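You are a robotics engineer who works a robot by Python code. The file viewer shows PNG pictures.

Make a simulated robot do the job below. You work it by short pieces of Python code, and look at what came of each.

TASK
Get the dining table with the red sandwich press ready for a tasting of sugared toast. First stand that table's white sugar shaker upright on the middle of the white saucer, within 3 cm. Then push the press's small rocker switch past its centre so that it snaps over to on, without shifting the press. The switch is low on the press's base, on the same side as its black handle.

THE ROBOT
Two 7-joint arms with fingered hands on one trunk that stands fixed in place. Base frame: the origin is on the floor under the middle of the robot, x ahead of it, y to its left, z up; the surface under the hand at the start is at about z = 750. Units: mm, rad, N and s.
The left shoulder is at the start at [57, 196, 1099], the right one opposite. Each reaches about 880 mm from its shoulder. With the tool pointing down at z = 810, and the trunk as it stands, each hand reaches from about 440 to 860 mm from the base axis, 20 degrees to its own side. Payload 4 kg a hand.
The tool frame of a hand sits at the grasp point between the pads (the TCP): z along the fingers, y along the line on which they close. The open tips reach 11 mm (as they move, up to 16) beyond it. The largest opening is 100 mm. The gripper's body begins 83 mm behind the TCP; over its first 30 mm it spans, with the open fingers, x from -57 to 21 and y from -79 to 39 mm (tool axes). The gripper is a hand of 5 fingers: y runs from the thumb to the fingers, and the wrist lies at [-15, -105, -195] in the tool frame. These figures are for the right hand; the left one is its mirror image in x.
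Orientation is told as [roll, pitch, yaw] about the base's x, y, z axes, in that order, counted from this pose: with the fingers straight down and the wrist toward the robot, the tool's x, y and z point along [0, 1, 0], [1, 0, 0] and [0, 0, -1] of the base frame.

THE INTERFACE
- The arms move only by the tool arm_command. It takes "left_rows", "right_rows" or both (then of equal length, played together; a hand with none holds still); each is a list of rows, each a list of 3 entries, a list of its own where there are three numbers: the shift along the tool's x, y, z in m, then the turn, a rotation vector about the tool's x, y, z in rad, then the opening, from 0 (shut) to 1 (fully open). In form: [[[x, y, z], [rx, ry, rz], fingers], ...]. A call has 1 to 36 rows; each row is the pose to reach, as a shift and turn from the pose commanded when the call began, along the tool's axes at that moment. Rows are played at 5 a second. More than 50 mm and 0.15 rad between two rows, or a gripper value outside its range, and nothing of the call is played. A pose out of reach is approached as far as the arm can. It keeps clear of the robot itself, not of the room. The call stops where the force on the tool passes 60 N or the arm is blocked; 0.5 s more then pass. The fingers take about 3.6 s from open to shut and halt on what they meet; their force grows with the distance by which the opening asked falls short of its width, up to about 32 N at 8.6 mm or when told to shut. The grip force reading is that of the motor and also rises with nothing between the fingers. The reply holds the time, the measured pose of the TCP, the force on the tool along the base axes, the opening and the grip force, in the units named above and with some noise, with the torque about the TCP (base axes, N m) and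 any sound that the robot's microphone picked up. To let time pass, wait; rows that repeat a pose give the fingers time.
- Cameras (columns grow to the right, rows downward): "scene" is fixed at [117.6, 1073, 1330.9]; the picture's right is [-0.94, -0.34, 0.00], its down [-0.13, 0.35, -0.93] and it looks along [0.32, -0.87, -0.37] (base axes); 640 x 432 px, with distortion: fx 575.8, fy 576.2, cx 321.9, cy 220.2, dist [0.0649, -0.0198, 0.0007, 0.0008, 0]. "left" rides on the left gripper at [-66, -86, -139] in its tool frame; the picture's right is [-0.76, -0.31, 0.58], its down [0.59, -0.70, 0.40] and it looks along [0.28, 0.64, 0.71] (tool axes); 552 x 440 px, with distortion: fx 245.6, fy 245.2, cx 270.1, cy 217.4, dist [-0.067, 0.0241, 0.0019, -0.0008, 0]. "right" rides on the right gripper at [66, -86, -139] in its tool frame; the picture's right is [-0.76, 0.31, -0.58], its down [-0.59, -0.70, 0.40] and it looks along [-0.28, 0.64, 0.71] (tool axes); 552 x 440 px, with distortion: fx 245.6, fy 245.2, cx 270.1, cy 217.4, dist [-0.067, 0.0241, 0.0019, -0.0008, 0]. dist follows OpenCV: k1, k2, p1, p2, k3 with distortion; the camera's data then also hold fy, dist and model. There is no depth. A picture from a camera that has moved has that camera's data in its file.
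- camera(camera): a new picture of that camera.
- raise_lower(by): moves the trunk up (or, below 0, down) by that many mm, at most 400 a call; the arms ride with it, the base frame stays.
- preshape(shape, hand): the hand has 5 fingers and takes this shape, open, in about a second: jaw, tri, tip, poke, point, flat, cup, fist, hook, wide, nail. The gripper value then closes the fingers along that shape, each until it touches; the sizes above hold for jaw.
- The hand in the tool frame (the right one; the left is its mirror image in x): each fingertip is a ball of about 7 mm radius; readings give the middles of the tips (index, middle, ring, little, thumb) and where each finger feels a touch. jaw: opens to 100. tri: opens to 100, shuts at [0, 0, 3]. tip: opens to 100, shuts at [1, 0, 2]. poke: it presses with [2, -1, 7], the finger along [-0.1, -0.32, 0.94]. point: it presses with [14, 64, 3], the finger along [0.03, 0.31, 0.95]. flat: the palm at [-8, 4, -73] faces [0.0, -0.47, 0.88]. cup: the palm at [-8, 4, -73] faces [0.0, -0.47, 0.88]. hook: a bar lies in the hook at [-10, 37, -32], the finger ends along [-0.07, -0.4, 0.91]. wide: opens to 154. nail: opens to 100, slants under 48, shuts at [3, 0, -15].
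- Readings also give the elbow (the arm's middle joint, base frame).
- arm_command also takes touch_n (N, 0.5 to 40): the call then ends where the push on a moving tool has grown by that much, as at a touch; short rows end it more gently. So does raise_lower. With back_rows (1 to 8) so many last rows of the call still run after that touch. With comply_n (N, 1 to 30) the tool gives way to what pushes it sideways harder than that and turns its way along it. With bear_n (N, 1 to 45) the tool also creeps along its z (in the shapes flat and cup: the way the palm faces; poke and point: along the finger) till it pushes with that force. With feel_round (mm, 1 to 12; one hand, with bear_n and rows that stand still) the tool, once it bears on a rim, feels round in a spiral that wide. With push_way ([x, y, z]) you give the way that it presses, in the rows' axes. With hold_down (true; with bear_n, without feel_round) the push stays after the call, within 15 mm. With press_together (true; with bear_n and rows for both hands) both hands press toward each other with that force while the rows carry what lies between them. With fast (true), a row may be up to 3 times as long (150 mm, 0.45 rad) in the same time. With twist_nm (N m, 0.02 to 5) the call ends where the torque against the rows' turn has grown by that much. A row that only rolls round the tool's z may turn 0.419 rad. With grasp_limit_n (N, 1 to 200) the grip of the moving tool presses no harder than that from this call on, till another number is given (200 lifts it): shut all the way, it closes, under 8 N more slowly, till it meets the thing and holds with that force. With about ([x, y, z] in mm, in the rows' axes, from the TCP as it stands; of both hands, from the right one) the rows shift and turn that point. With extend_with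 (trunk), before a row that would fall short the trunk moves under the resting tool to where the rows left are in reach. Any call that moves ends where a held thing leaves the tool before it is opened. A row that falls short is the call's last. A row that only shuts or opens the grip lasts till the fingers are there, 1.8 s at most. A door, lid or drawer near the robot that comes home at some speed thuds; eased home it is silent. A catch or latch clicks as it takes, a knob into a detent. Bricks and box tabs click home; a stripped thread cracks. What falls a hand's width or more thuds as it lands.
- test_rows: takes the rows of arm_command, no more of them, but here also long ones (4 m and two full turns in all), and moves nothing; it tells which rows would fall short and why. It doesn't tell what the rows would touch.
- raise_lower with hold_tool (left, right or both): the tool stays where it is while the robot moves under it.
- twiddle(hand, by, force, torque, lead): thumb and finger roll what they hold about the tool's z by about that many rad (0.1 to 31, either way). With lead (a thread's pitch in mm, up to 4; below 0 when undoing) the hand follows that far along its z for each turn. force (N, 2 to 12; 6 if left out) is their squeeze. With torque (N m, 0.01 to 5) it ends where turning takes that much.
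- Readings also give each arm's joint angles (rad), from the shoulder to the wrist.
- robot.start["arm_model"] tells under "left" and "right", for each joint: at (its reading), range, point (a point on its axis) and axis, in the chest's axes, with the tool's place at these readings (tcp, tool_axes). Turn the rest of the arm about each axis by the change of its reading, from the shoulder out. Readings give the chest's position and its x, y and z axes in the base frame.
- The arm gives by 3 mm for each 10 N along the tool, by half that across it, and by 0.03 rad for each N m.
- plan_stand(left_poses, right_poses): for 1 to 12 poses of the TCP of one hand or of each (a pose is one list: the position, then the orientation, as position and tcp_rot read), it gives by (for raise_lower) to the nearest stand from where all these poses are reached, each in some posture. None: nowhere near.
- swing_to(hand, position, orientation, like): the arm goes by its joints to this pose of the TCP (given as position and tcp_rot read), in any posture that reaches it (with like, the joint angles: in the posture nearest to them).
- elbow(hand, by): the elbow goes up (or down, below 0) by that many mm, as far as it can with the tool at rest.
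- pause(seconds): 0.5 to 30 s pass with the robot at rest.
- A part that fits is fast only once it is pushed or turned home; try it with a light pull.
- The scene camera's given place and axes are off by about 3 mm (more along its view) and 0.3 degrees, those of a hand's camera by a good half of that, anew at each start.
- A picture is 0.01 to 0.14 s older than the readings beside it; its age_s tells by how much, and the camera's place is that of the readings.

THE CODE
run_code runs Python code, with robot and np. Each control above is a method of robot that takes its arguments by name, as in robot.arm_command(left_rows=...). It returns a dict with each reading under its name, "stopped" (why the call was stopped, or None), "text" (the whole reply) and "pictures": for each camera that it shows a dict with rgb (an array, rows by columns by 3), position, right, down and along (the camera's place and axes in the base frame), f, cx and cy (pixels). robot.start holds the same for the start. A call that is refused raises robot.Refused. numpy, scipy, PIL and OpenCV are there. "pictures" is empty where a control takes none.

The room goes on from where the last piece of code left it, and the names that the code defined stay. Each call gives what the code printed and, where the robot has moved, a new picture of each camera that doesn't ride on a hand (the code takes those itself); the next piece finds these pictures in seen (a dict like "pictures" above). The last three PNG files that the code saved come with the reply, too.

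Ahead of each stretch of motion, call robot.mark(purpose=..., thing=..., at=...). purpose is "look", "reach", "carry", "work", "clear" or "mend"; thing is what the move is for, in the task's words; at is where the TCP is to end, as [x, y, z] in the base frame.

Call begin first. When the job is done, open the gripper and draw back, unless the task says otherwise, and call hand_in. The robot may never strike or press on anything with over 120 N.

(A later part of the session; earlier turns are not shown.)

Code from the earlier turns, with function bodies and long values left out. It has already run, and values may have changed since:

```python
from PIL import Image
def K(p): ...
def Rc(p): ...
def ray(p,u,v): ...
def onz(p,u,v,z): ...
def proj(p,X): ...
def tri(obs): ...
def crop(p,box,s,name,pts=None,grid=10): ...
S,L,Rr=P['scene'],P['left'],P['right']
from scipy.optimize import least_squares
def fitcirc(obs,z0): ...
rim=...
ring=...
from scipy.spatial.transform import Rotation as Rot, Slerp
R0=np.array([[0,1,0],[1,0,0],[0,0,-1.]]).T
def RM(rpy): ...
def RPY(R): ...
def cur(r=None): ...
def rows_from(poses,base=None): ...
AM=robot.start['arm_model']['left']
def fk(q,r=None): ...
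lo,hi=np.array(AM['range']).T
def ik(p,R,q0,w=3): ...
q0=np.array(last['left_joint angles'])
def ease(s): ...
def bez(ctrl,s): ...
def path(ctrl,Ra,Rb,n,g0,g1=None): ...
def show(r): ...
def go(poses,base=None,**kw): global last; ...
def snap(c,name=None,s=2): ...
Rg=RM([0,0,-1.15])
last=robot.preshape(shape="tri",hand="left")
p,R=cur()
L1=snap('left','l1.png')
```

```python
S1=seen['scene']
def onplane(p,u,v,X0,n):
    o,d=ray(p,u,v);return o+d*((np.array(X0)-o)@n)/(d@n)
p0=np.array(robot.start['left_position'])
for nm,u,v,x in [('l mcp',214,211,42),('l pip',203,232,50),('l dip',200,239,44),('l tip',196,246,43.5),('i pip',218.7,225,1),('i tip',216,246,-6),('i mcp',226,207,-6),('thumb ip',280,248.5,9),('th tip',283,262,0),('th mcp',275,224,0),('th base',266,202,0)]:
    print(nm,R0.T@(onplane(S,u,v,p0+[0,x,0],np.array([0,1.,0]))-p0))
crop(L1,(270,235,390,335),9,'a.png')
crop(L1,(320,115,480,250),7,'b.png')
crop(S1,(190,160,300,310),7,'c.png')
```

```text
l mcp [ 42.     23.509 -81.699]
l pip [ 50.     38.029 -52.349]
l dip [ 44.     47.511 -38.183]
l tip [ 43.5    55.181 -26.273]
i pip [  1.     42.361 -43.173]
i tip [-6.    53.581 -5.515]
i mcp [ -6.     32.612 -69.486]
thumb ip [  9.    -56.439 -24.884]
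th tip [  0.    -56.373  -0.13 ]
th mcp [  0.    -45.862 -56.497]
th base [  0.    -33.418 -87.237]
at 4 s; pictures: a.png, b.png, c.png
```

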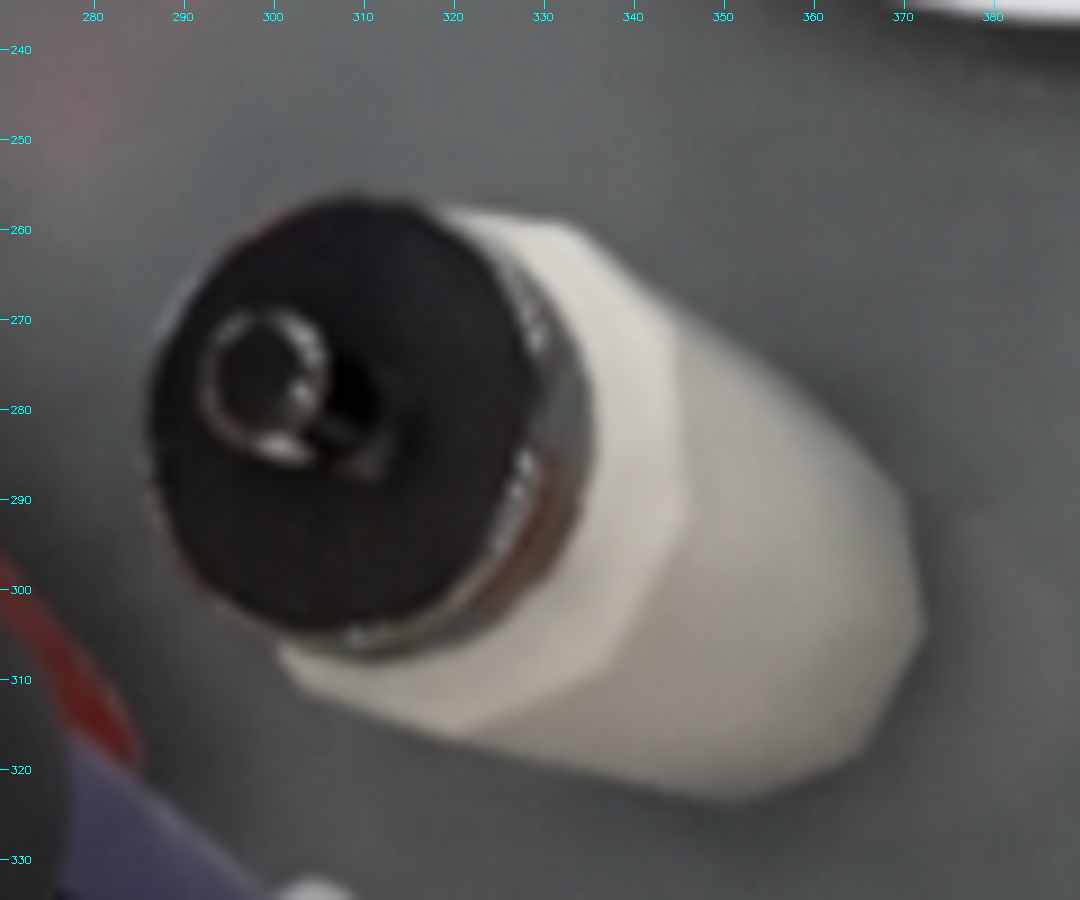

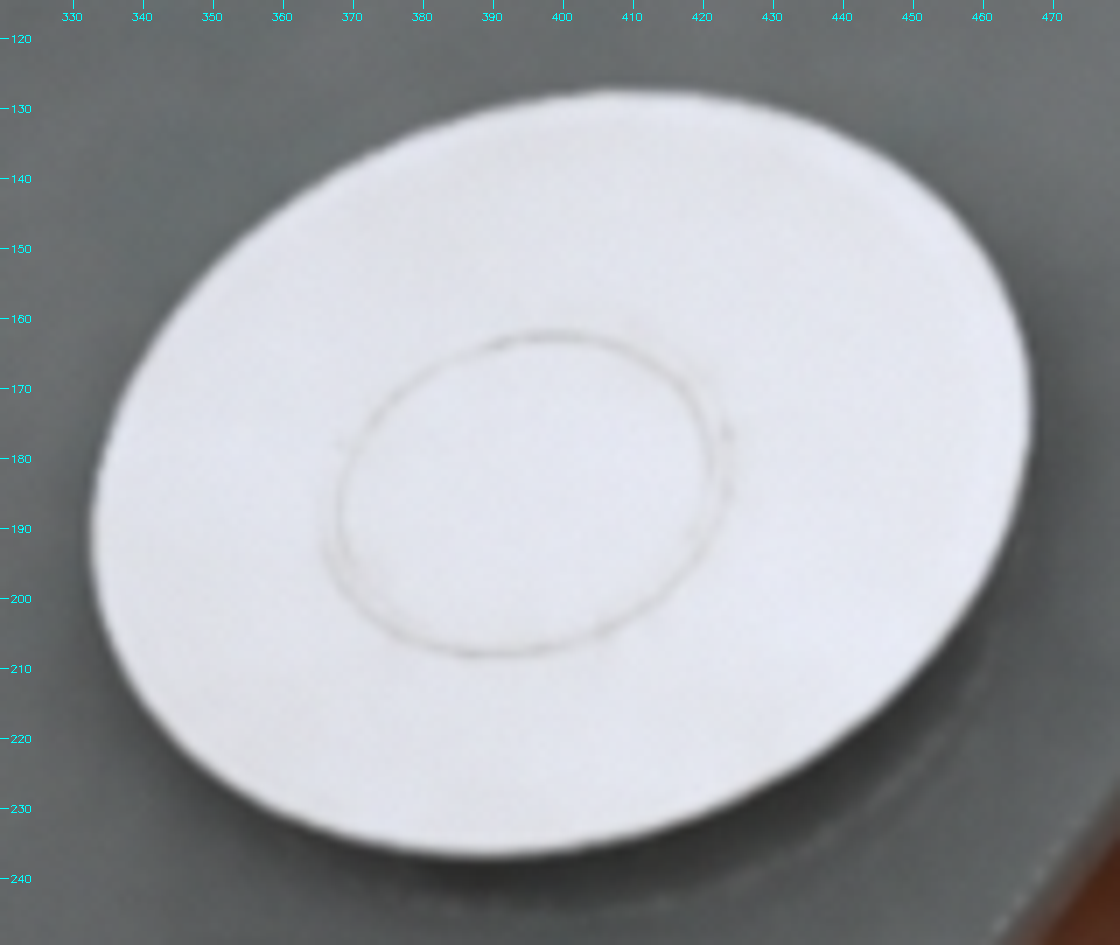

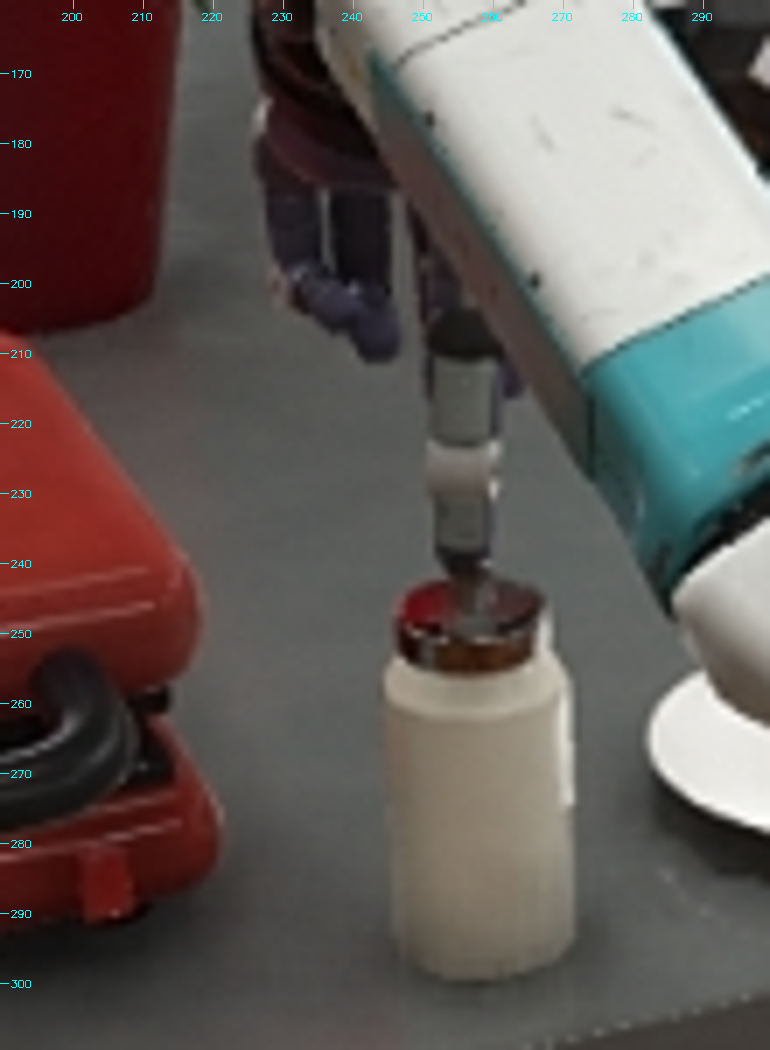

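```python
print('spout',tri([(L,488,66.5),(L1,298.5,276.5)]),tri([(S,256.7,239.5),(L,488,66.5),(L1,298.5,276.5)]))
cap=[(L,462.5,85),(L,483,93),(L,513,71),(L,498,61.7),(L,472,71),(L,500,87.5),(L1,286,282),(L1,309,256),(L1,329.5,276),(L1,309,305),(L1,294,262),(L1,292,300),(L1,323,297),(L1,323,262)]
print('cap',fitcirc(cap,862))
sh=[(L,457,101),(L,480,112),(L,517.5,86),(L,463,109),(L,498,107),(L1,332,259),(L1,344,270.5),(L1,346.3,291),(L1,337,308.5),(L1,320,316.5),(L1,303,311)]
c,_=fitcirc(sh,840);print('shoulder',c,_)
for p,u,v in sh:
    X=onz(p,u,v,c[2]);print(X,np.degrees(np.arctan2(X[1]-c[1],X[0]-c[0])).round())
bt=[(L,458,143),(L,463,150.5),(L,477,154.3),(L,493,151.5),(L,504.5,142.5),(L1,370,289.5),(L1,372.5,304.5),(L1,365,318),(L1,351.5,324)]
print('bottom',fitcirc(bt,752))
rim2=[(L1,332.6,191),(L1,411,127.3),(L1,467,173),(L1,389,237),(L1,360,144),(L1,450,141),(L1,440,220),(L1,350,225)]
print('rim',fitcirc(rim2+rim[8:],772),fitcirc(rim2+rim,772))
ring2=[(L1,368,187),(L1,398,162.3),(L1,421.3,181),(L1,390,208),(L1,378,169.5),(L1,412,201)]
print('ring',fitcirc(ring2+ring[4:],758),fitcirc(ring2+ring,758))
pc,Rcur=cur()
print('tips proj',proj(L1,[pc+Rcur@np.array(t) for t in last['left_fingertips']]),proj(S1,[pc+Rcur@np.array(t) for t in last['left_fingertips']]))
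```

```text
spout (array([585.129, 143.656, 879.026]), [0.6, 0.6]) (array([587.636, 143.016, 877.652]), [2.8, 1.9, 1.0])
cap (array([587.023, 142.427, 862.613,  20.546]), np.float64(1.0853566678195996))
shoulder [586.409 142.987 841.853  26.219] 0.666836448209704
[601.015 163.953 841.853] 55.0
[569.343 163.523 841.853] 130.0
[568.726 123.245 841.853] -132.0
[586.345 169.005 841.853] 90.0
[561.195 150.692 841.853] 163.0
[571.757 121.505 841.853] -124.0
[561.922 133.515 841.853] -159.0
[561.856 150.81  841.853] 162.0
[571.198 164.018 841.853] 126.0
[586.763 169.493 841.853] 89.0
[602.804 164.161 841.853] 52.0
bottom (array([587.303, 142.361, 758.333,  26.145]), np.float64(0.8230832135823398))
rim (array([516.433,   8.76 , 769.823,  75.589]), np.float64(2.0114550225560777)) (array([516.51 ,   9.594, 775.415,  74.91 ]), np.float64(3.89913346327252))
ring (array([517.607,   7.8  , 751.752,  33.898]), np.float64(4.228583871238307)) (array([516.771,   9.429, 761.138,  33.62 ]), np.float64(5.785770080485253))
tips proj [[262.308 204.939]
 [249.967 216.589]
 [214.305 292.774]
 [193.778 297.327]
 [311.6   348.092]] [[262.561 215.632]
 [254.503 217.104]
 [243.85  209.928]
 [239.056 206.188]
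 [256.932 238.974]]
at 4 s; pictures: none, as the robot has not moved
```

```python
cmd=(np.array([589,141,905.]),Rg)
Rg=RM([0,0,-1.257])
G=np.array([586.8,142.8,831.5])
robot.mark(purpose="reach",thing="white sugar shaker",at=list(G))
go(path([cmd[0],[587,142.8,870],G],cmd[1],Rg,6,1,0.72),base=cmd)
cmd=(G,Rg)
L2=snap('left','l2.png')
```

```text
time: 6.6
left_position: [587.3, 142.7, 834.1]
left_tcp_rot: [-0.001, 0.001, -1.258]
left_wrist_force: [0.1, 0.5, -1.0]
left_ft_torque: [0.0, -0.01, 0.02]
left_finger_gap: 69.9
left_grip_force: 0.1
left_shape: tri
left_fingertips: [[-8.2, 43.2, 3.1], [7.4, 42.6, 4.4], [23.3, -17.1, -39.8], [33.0, -15.1, -48.3], [0.0, -44.6, 2.7]]
left_joint angles: [0.967, 0.578, -0.586, 1.529, 1.323, -1.487, -0.682]
left_elbow: [296.1, 371.6, 921.5]
left joints allow a turn about the tool's z of: [2.269, -1.92]
trunk travel left (down, up): [-298.0, 448.0]
chest position: [37.3, 0.1, 1101.4]
chest axes: [[0.9923, -0.0005, -0.1237], [0.0005, 1.0, 0.0], [0.1237, -0.0001, 0.9923]]
at 7 s; pictures: scene, l2.png
```

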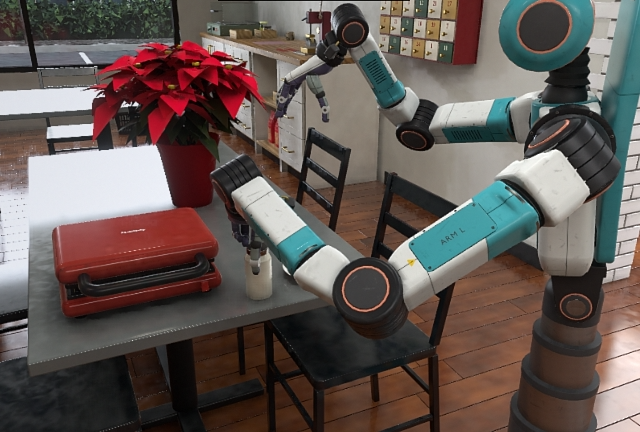

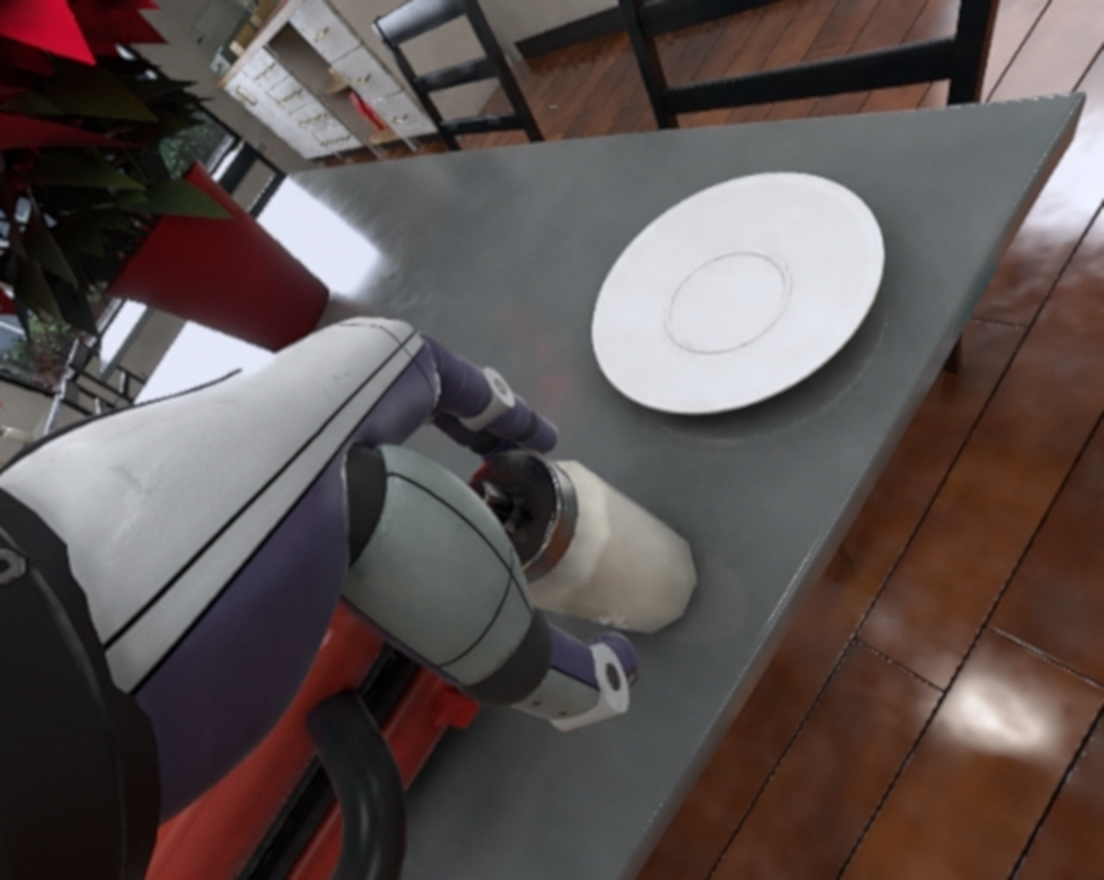

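```python
print(robot.camera(camera='left')['left_position'])
go([(G,Rg,0.3)],base=cmd,grasp_limit_n=18)
L3=snap('left','l3.png')
S3=snap('scene');crop(S3,(210,200,310,310),8,'c.png')
```

```text
Traceback (most recent call last):
  File "code10", line 2, in <module>
    print(robot.camera(camera='left')['left_position'])
          ~~~~~~~~~~~~~~~~~~~~~~~~~~~^^^^^^^^^^^^^^^^^
KeyError: 'left_position'
at 7 s; pictures: none, as the robot has not moved
```

```python
go([(G,Rg,0.3)],base=cmd,grasp_limit_n=18)
L3=snap('left','l3.png')
S3=snap('scene');crop(S3,(210,200,310,310),8,'c.png')
```

```text
time: 8.3
left_position: [586.9, 142.4, 834.0]
left_tcp_rot: [-0.001, 0.001, -1.258]
left_wrist_force: [1.7, -1.0, 0.2]
left_mean force: [-0.03, -0.02, 0.22]
left_ft_torque: [-0.01, 0.02, 0.02]
left_finger_gap: 43.5
left_grip_force: 18.1
left_shape: tri
left_fingertips: [[-8.7, 26.7, 4.1], [8.3, 28.5, 3.8], [22.6, -18.5, -49.9], [31.6, -18.2, -59.1], [-0.4, -33.0, 3.1]]
left_touch: [[-7.3, 22.1, 4.2], [8.8, 23.8, 3.6], -, -, [-0.3, -27.9, 3.3]]
left_joint angles: [0.969, 0.576, -0.586, 1.527, 1.321, -1.487, -0.684]
left_elbow: [295.0, 368.5, 919.2]
left joints allow a turn about the tool's z of: [2.269, -1.92]
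trunk travel left (down, up): [-298.0, 448.0]
chest position: [36.5, 0.0, 1101.4]
chest axes: [[0.9923, -0.0001, -0.1236], [0.0001, 1.0, 0.0001], [0.1236, -0.0001, 0.9923]]
at 8 s; pictures: scene, l3.png, c.png
```

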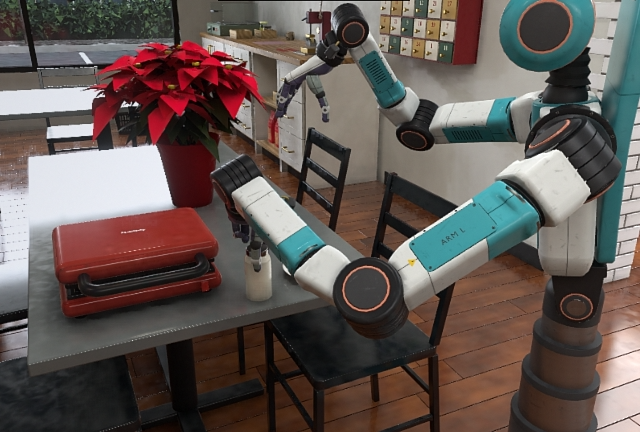

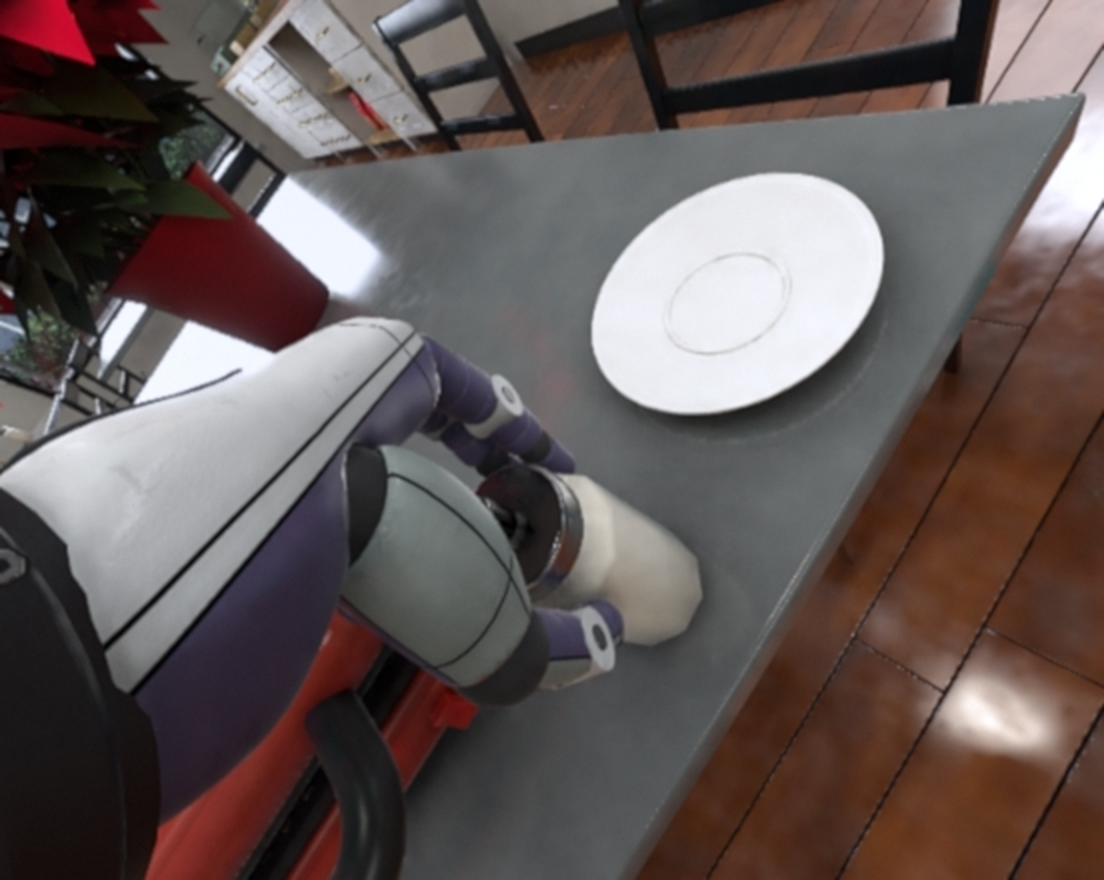

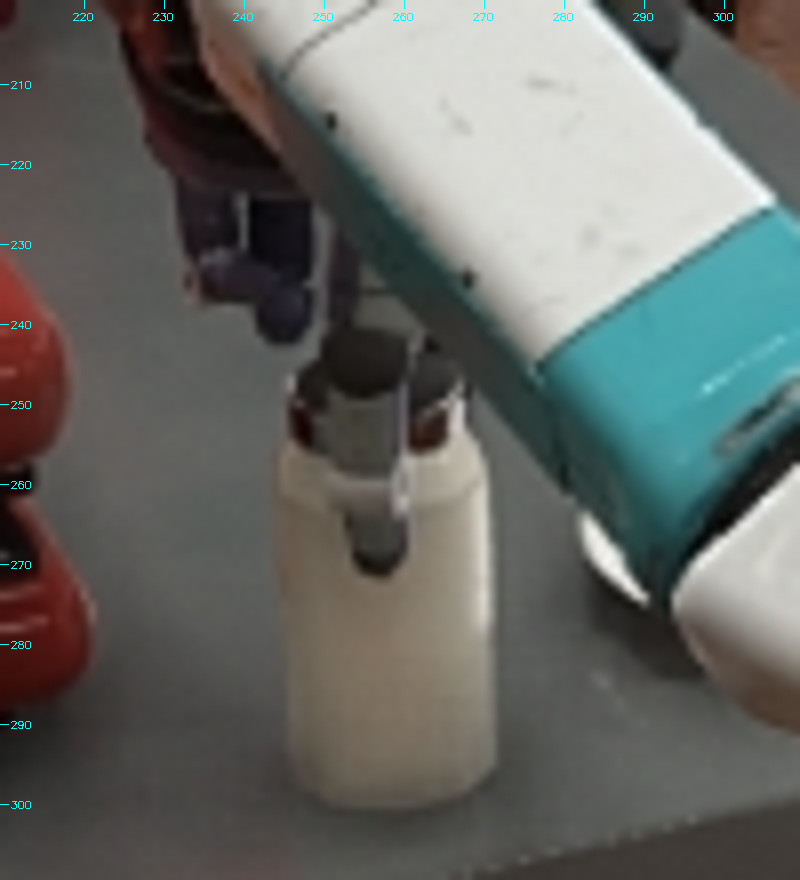

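```python
T=np.array([517.8,6.1,G[2]+22])
robot.mark(purpose="carry",thing="white sugar shaker",at=[517.8,6.1,839])
go(path([G,G+[0,0,75],T+[0,0,48],T],Rg,Rg,12,0.3),base=cmd)
cmd=(T,Rg)
L4=snap('left','l4.png')
S4=snap('scene');crop(S4,(260,190,380,310),7,'c.png')
R4=snap('right','r4.png')
```

```text
time: 11.3
left_position: [516.1, 6.2, 854.1]
left_tcp_rot: [-0.001, 0.001, -1.256]
left_wrist_force: [0.6, 0.7, -1.9]
left_ft_torque: [-0.03, -0.03, 0.0]
left_finger_gap: 42.8
left_grip_force: 18.0
left_shape: tri
left_fingertips: [[-8.7, 26.7, 4.1], [8.3, 28.5, 3.8], [22.8, -18.4, -55.0], [31.3, -16.8, -62.8], [0.1, -33.1, 3.4]]
left_touch: [[-6.2, 21.8, 4.0], [8.3, 23.7, 4.3], -, -, [-0.2, -27.5, 3.2]]
left_joint angles: [0.963, 0.426, -0.719, 1.822, 1.152, -1.497, -0.281]
left_elbow: [307.6, 320.7, 899.4]
left joints allow a turn about the tool's z of: [2.793, -1.396]
trunk travel left (down, up): [-298.0, 448.0]
chest position: [36.9, 0.1, 1101.4]
chest axes: [[0.9923, 0.0017, -0.124], [-0.0017, 1.0, 0.0], [0.124, 0.0002, 0.9923]]
at 11 s; pictures: scene, l4.png, c.png, r4.png
```

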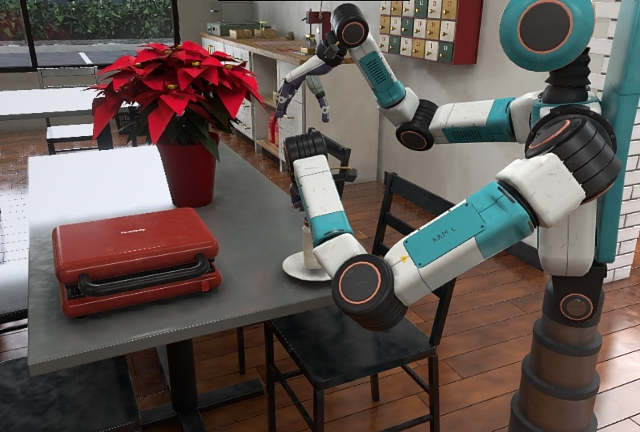

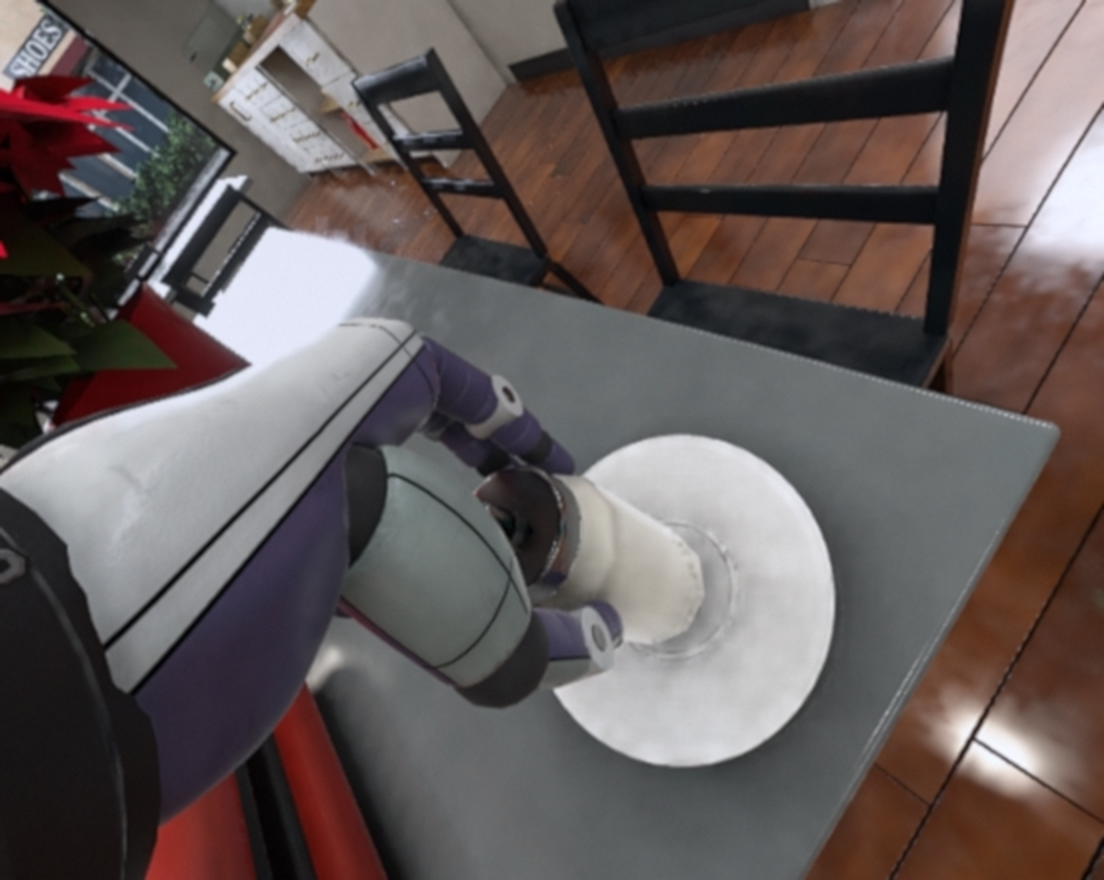

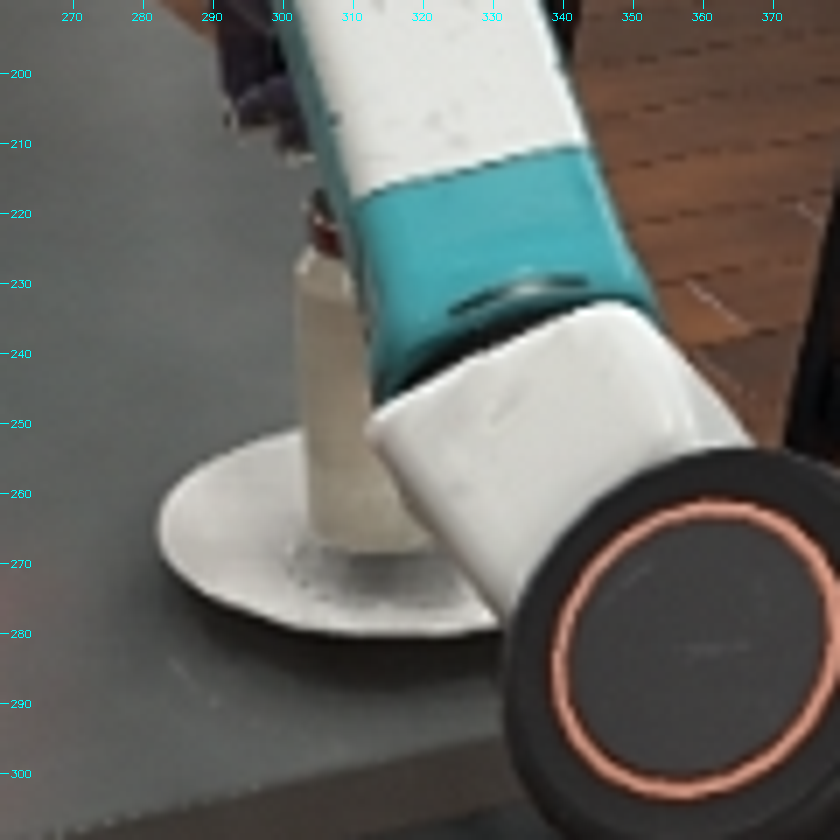

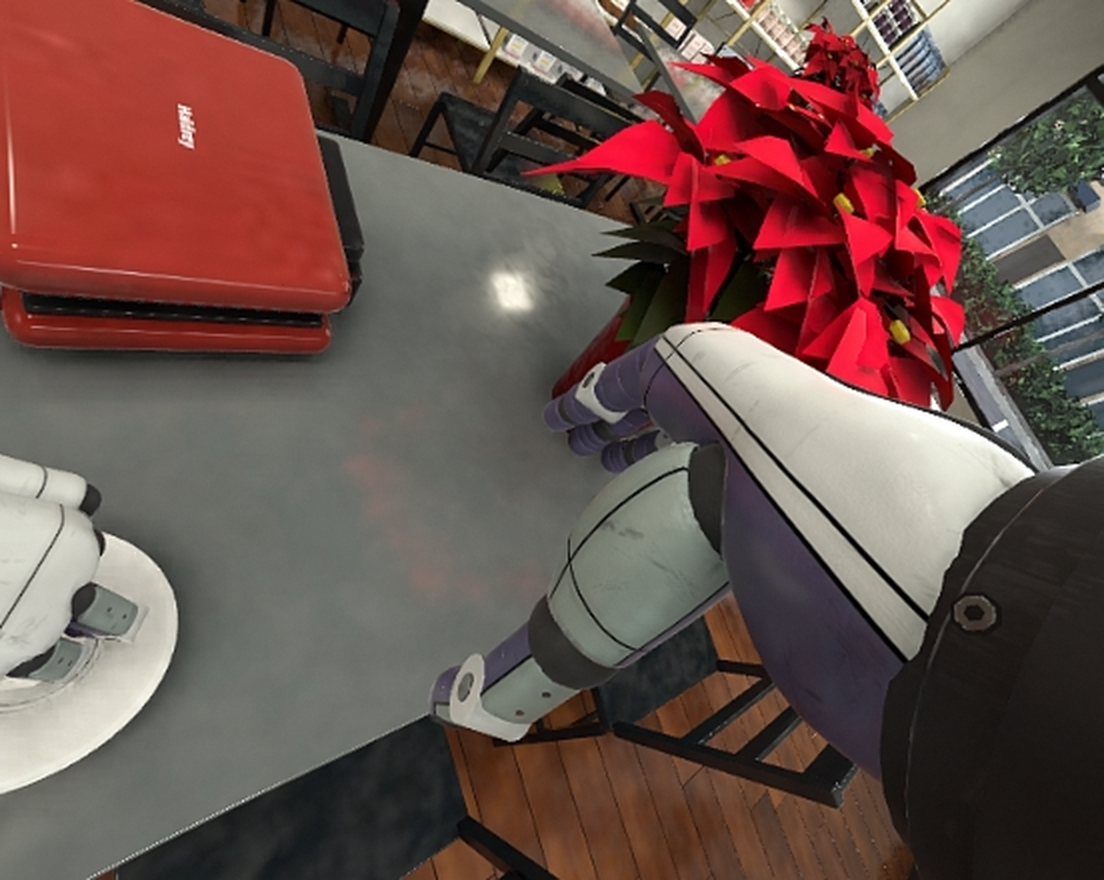

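```python
rim4=[(L4,342,217),(L4,417,302),(L4,340,383),(L4,293,235),(L4,279,347),(L4,395,243),(L4,398,355)]
print(fitcirc(rim4+rim2,772))
bt4=[(L4,349.5,279),(L4,351,297),(L4,343,315),(L4,326,322.5)]
def circ_z(obs,z,r=None):
    X=np.array([onz(p,u,v,z)[:2] for p,u,v in obs]);m=np.array([517,8.])
    if r: s=least_squares(lambda q:np.linalg.norm(X-q,axis=1)-r,m)
    else: s=least_squares(lambda q:np.linalg.norm(X-q[:2],axis=1)-q[2],np.r_[m,40])
    return s.x
print(circ_z(rim4,772),circ_z(bt4,776,26.2))
th=np.linspace(0,2*np.pi,40)
def circ(c,r,z): return np.c_[c[0]+r*np.cos(th),c[1]+r*np.sin(th),z+0*th]
crop(L4,(230,205,430,395),5,'a.png',pts=np.r_[proj(L4,circ((517,8.5),75,772)),proj(L4,circ((517,8.5),33.7,758))])
```

```text
(array([515.06 ,   6.937, 767.036,  76.336]), np.float64(1.4132954465620315))
[513.01    8.309  74.764] [515.439  11.025]
at 11 s; pictures: a.png
```

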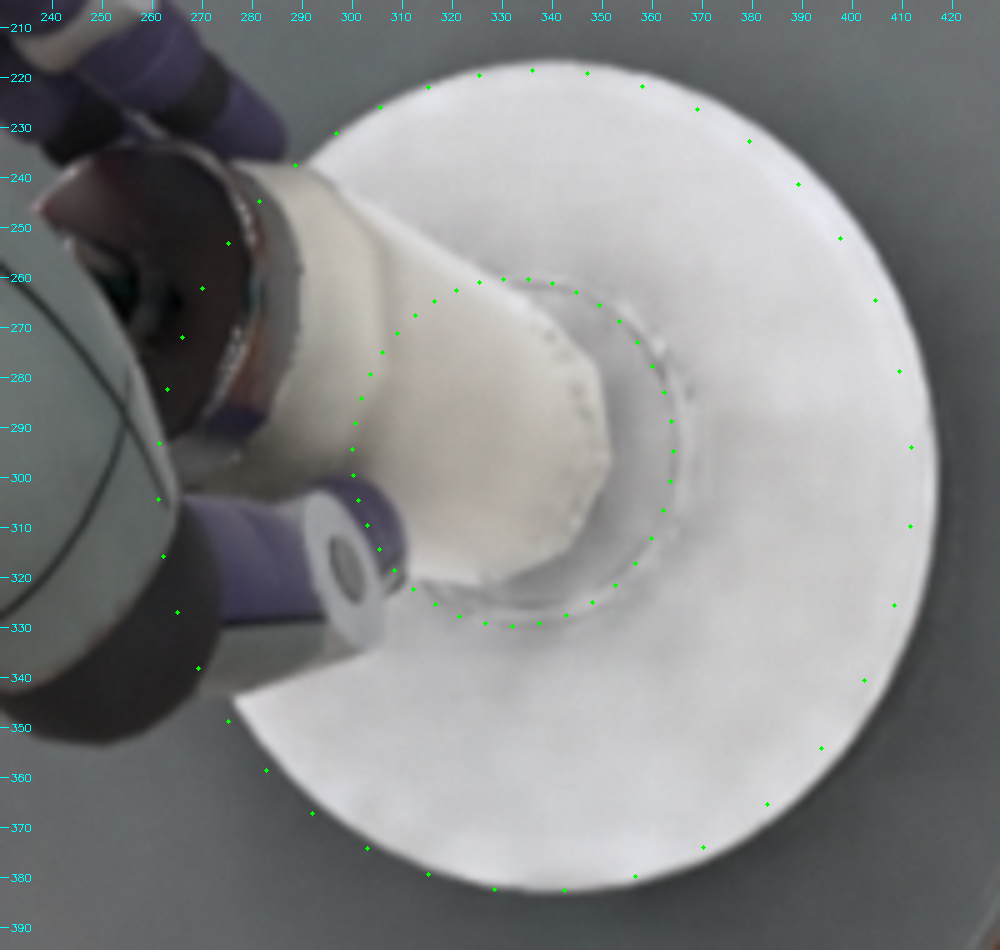

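```python
robot.mark(purpose="carry",thing="white sugar shaker",at=[517,5,838])
dz=[4,8,11,13,14.5,16,17.5,19,20.5,22,23.5]
go([(T+[-0.7*min(1,d/8),-1.5*min(1,d/8),-d],Rg,0.3) for d in dz],base=cmd,touch_n=3)
L5=snap('left','l5.png')
S5=snap('scene');crop(S5,(260,190,380,310),7,'c.png')
```

```text
time: 13.5
left_position: [517.1, 4.1, 840.9]
left_tcp_rot: [-0.001, 0.003, -1.258]
left_wrist_force: [-0.7, -0.8, -0.1]
left_ft_torque: [0.01, 0.0, 0.03]
left_finger_gap: 42.3
left_grip_force: 17.7
left_shape: tri
left_fingertips: [[-8.0, 26.0, 3.1], [8.8, 28.1, 4.8], [22.8, -18.4, -55.0], [31.3, -16.8, -62.8], [-0.7, -33.0, 2.7]]
left_touch: [[-6.7, 22.2, 4.4], [8.0, 24.1, 3.8], -, -, [-0.3, -27.5, 3.2]]
left_joint angles: [0.939, 0.426, -0.731, 1.813, 1.134, -1.471, -0.297]
left_elbow: [306.8, 322.5, 897.0]
left joints allow a turn about the tool's z of: [2.793, -1.571]
trunk travel left (down, up): [-298.0, 448.0]
chest position: [37.1, 0.1, 1101.4]
chest axes: [[0.9923, 0.0003, -0.1237], [-0.0003, 1.0, 0.0], [0.1237, 0.0, 0.9923]]
stopped in row 8 (left hand): the force on the tool changed by as much as was asked; the commanded pose now lies on the row's line, as far along as the tool got
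at 13 s; pictures: scene, l5.png, c.png
```

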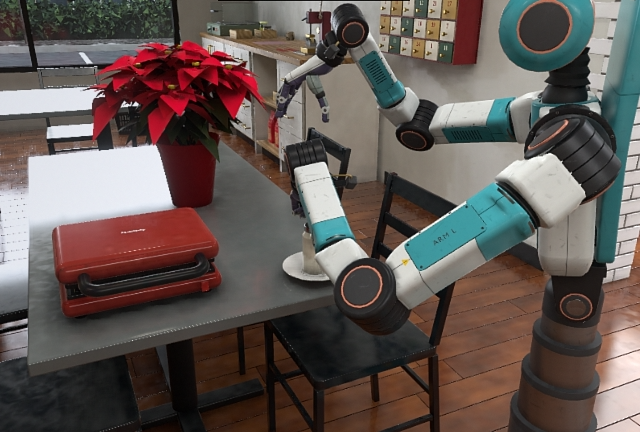

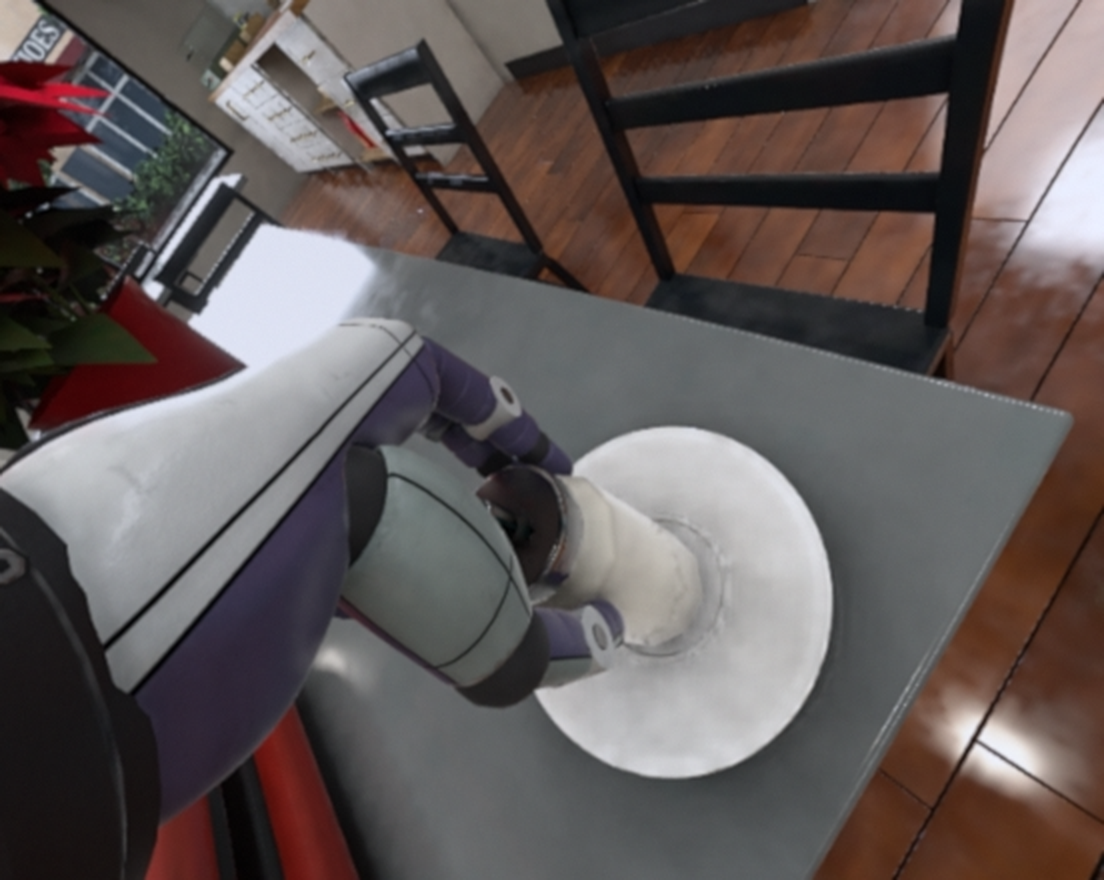

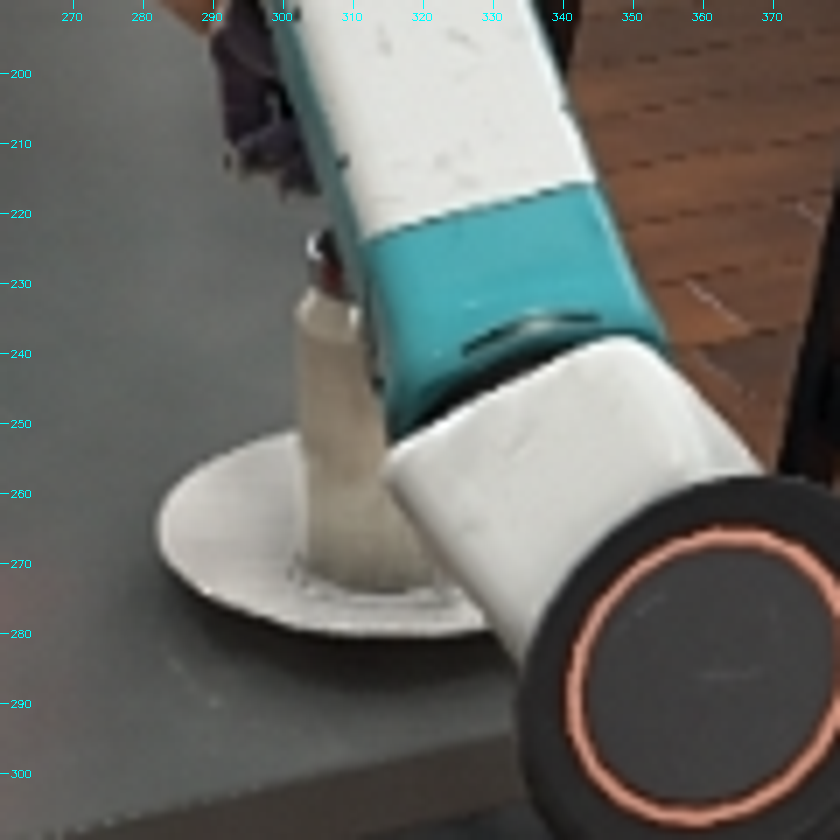

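```python
def crop2(p,box,s,name,gain=1.0,pts=None,grid=5):
    q=dict(p);q['rgb']=np.clip(p['rgb'].astype(float)*gain,0,255).astype(np.uint8);crop(q,box,s,name,pts,grid)
L23=dict(L2);L23['rgb']=((L2['rgb'].astype(float)+L3['rgb'])/2).astype(np.uint8)
crop2(L23,(195,325,255,385),16,'a.png',1.8)
crop2(L23,(110,295,260,440),7,'b.png',1.6,grid=10)
crop2(L,(380,100,430,140),20,'c.png',1.6)
```

```text
at 13 s; pictures: a.png, b.png, c.png
```

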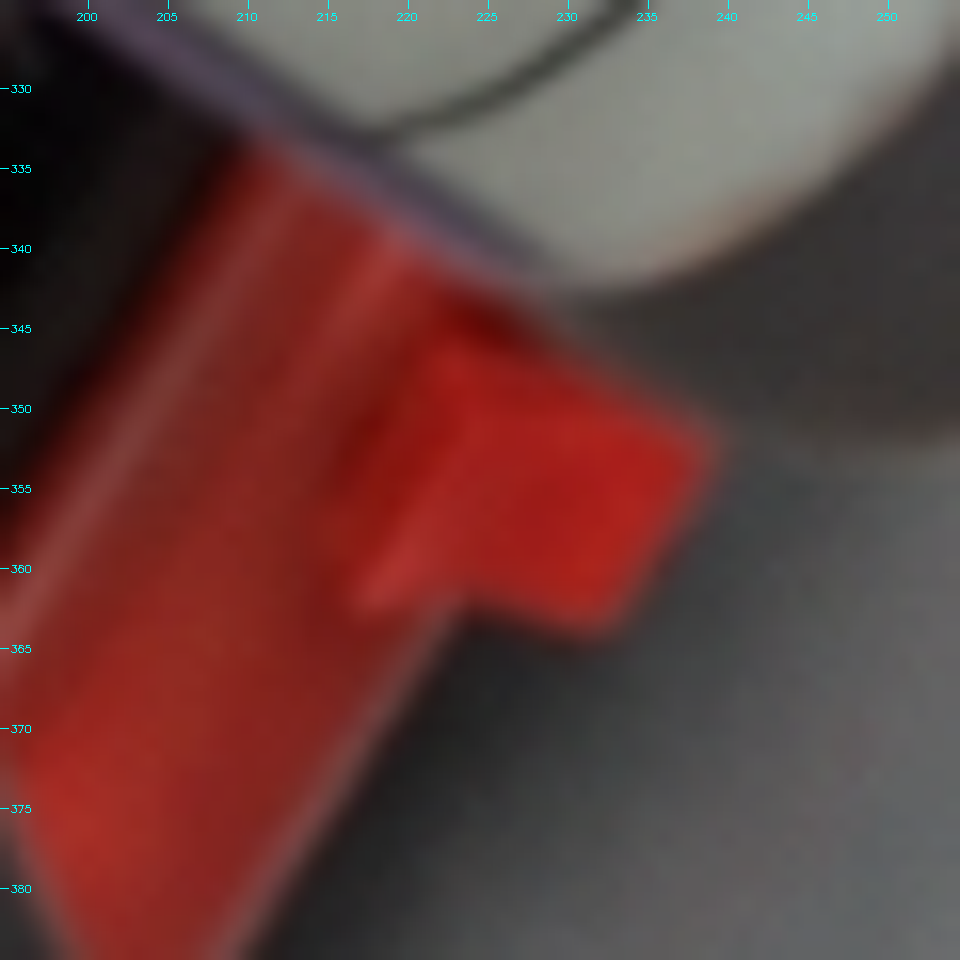

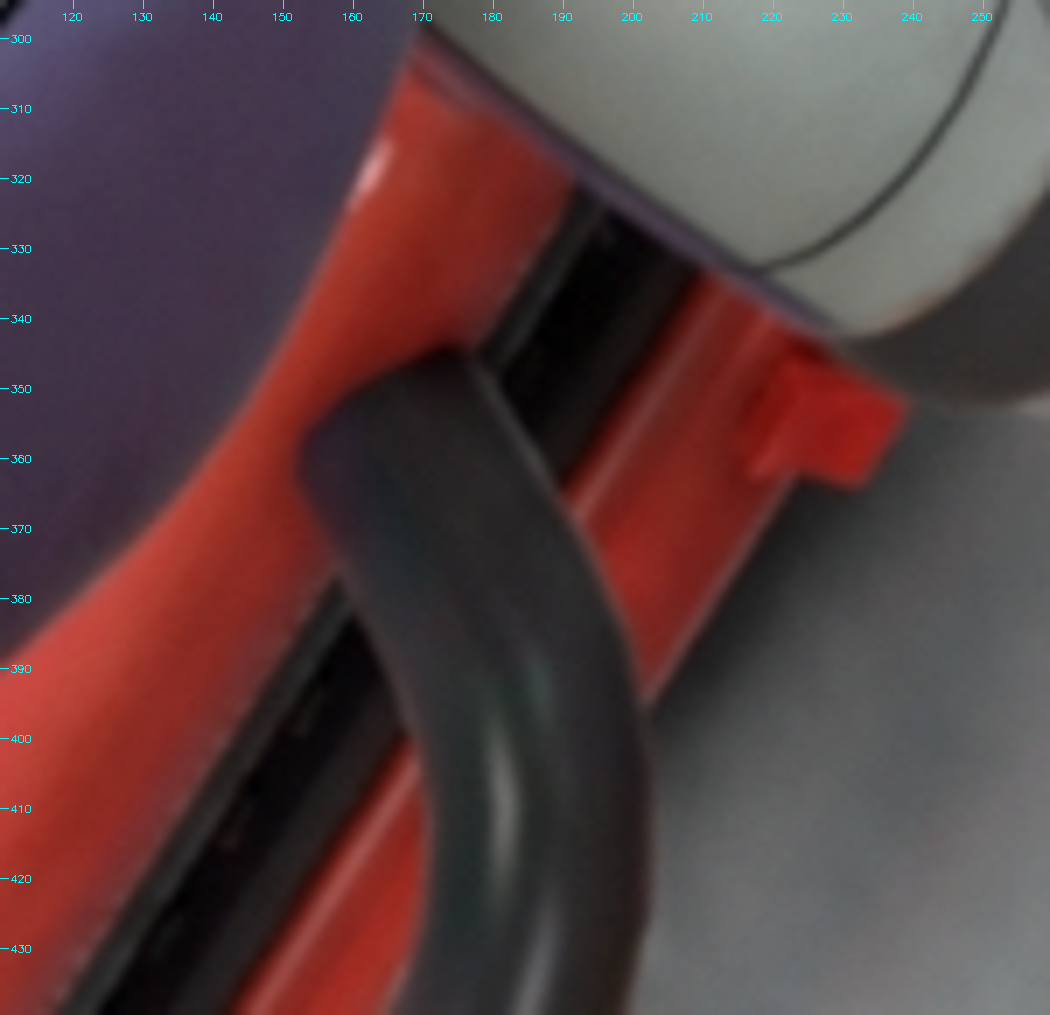

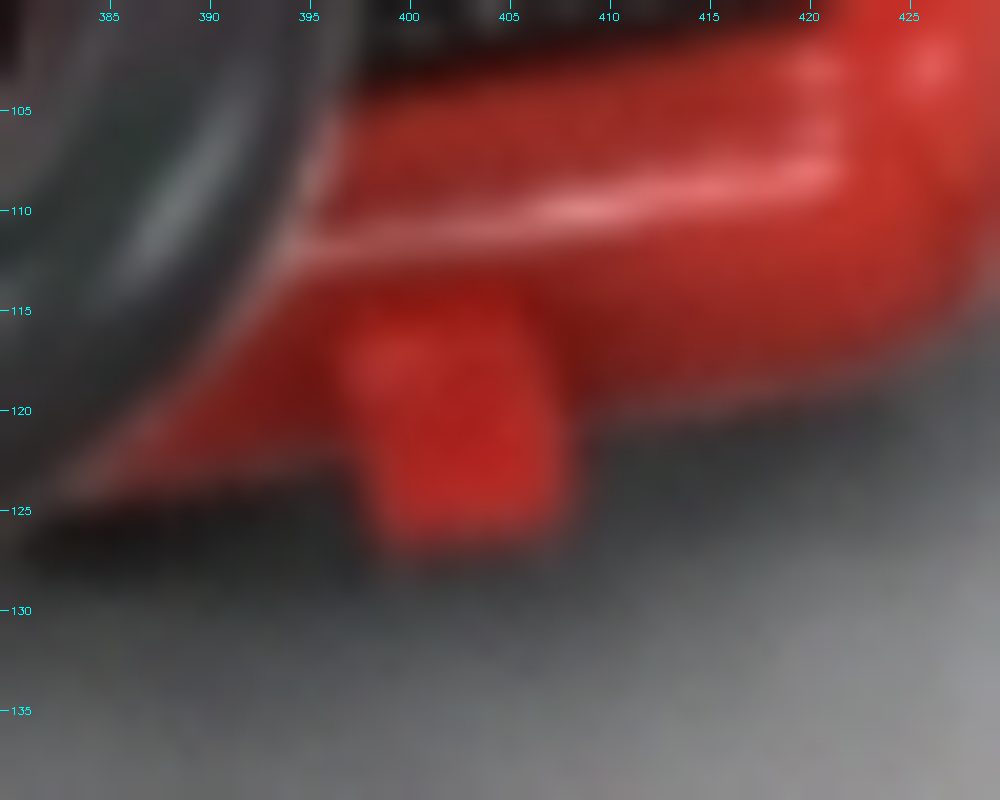

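```python
e=np.array([.7071,.7071,0]);n=np.array([-.7071,.7071,0]);up=np.array([0,0,1.])
O=np.array([680,195,0.])
def loc(X): return np.array([(X-O)@e,(X-O)@n,X[2]]).round(1)
def W(a,b,z): return O+a*e+b*n+z*up
for nm,a,b,c in [('BL',(398.5,127.3),(232,364.5),(202,291.5)),('BR',(408,126),(239.5,352),(208.7,290.3)),('TL',(396.3,116.5),(216.5,363),(200.7,281.5)),('TR',(405.5,115),(224,349.5),(207.5,280.7))]:
    X,r=tri([(L,*a),(L2,*b)]);Y,r2=tri([(L,*a),(L2,*b),(S,*c)]);Z,r3=tri([(L2,*b),(S,*c)]);print(nm,loc(X),r,loc(Y),r2,loc(Z),r3)
for nm,obs in [('root',[(L,391.5,88),(L2,166,356),(S1,199,256)]),('mid',[(L,387,111),(L2,186.5,410),(S1,203,268)])]:
    X,r=tri(obs);print(nm,loc(X),r)
print([loc(onz(L,u,v,843)) for u,v in [(391.5,88),(390,100),(387,111),(378,120),(360,123.5),(320,129.5),(290,135)]])
print([loc(onz(L2,u,v,843)) for u,v in [(153,362),(177,347),(171,410),(202.5,410),(166,439),(199,439)]])
print('base front', [loc(onz(L2,u,v,775)) for u,v in [(223,362),(202,396)]],[loc(onz(L,u,v,775)) for u,v in [(385,124.5),(420,119)]])
print('base right', [loc(onz(Rr,u,v,775)) for u,v in [(15,174),(155,176)]])
print('table edge',loc(np.array([611,240,750.])),'shaker',loc(np.array([516,7,750.])))
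```

```text
BL [  5.2   3.5 775.8] [0.9, 0.9] [  7.3   0.9 774. ] [2.3, 0.4, 2.7] [  8.2   0.3 774.5] [1.5, 1.5]
BR [ -9.    3.6 776.4] [1.1, 1.1] [ -6.4  -0.  773.2] [2.6, 0.4, 2.7] [ -5.3  -0.5 773.8] [1.4, 1.4]
TL [  4.    2.  797.6] [0.5, 0.5] [  7.2  -2.3 794.4] [1.7, 2.0, 3.2] [  8.1  -2.1 794.7] [2.5, 2.5]
TR [ -8.8   0.3 796.3] [0.3, 0.3] [ -6.1  -3.6 793.1] [1.5, 1.4, 2.4] [ -5.4  -3.5 793.4] [1.8, 1.8]
root [  4.9  -9.  845.9] [2.1, 2.5, 3.6]
mid [  7.6  33.2 842.3] [4.8, 3.1, 2.9]
[array([  3.8, -11.6, 843. ]), array([  2.2,  11.7, 843. ]), array([  3. ,  31.7, 843. ]), array([ 12.9,  45.7, 843. ]), array([ 38.6,  47. , 843. ]), array([105.7,  46.2, 843. ]), array([166.4,  47.4, 843. ])]
[array([ 20.2, -17.7, 843. ]), array([ -6.9,  -3.3, 843. ]), array([ 20.2,  25.4, 843. ]), array([ -3.1,  47.1, 843. ]), array([ 32.4,  35.1, 843. ]), array([  8. ,  56.1, 843. ])]
base front [array([ 13. ,  -8.3, 775. ]), array([ 52.3,  -7.5, 775. ])] [array([ 28. ,  -6.1, 775. ]), array([-25.2,  -7.3, 775. ])]
base right [array([-41.5, -27.1, 775. ]), array([ -40.4, -220.9,  775. ])]
table edge [-17.   80.6 750. ] shaker [-248.9  -17.   750. ]
at 13 s; pictures: none, as the robot has not moved
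```

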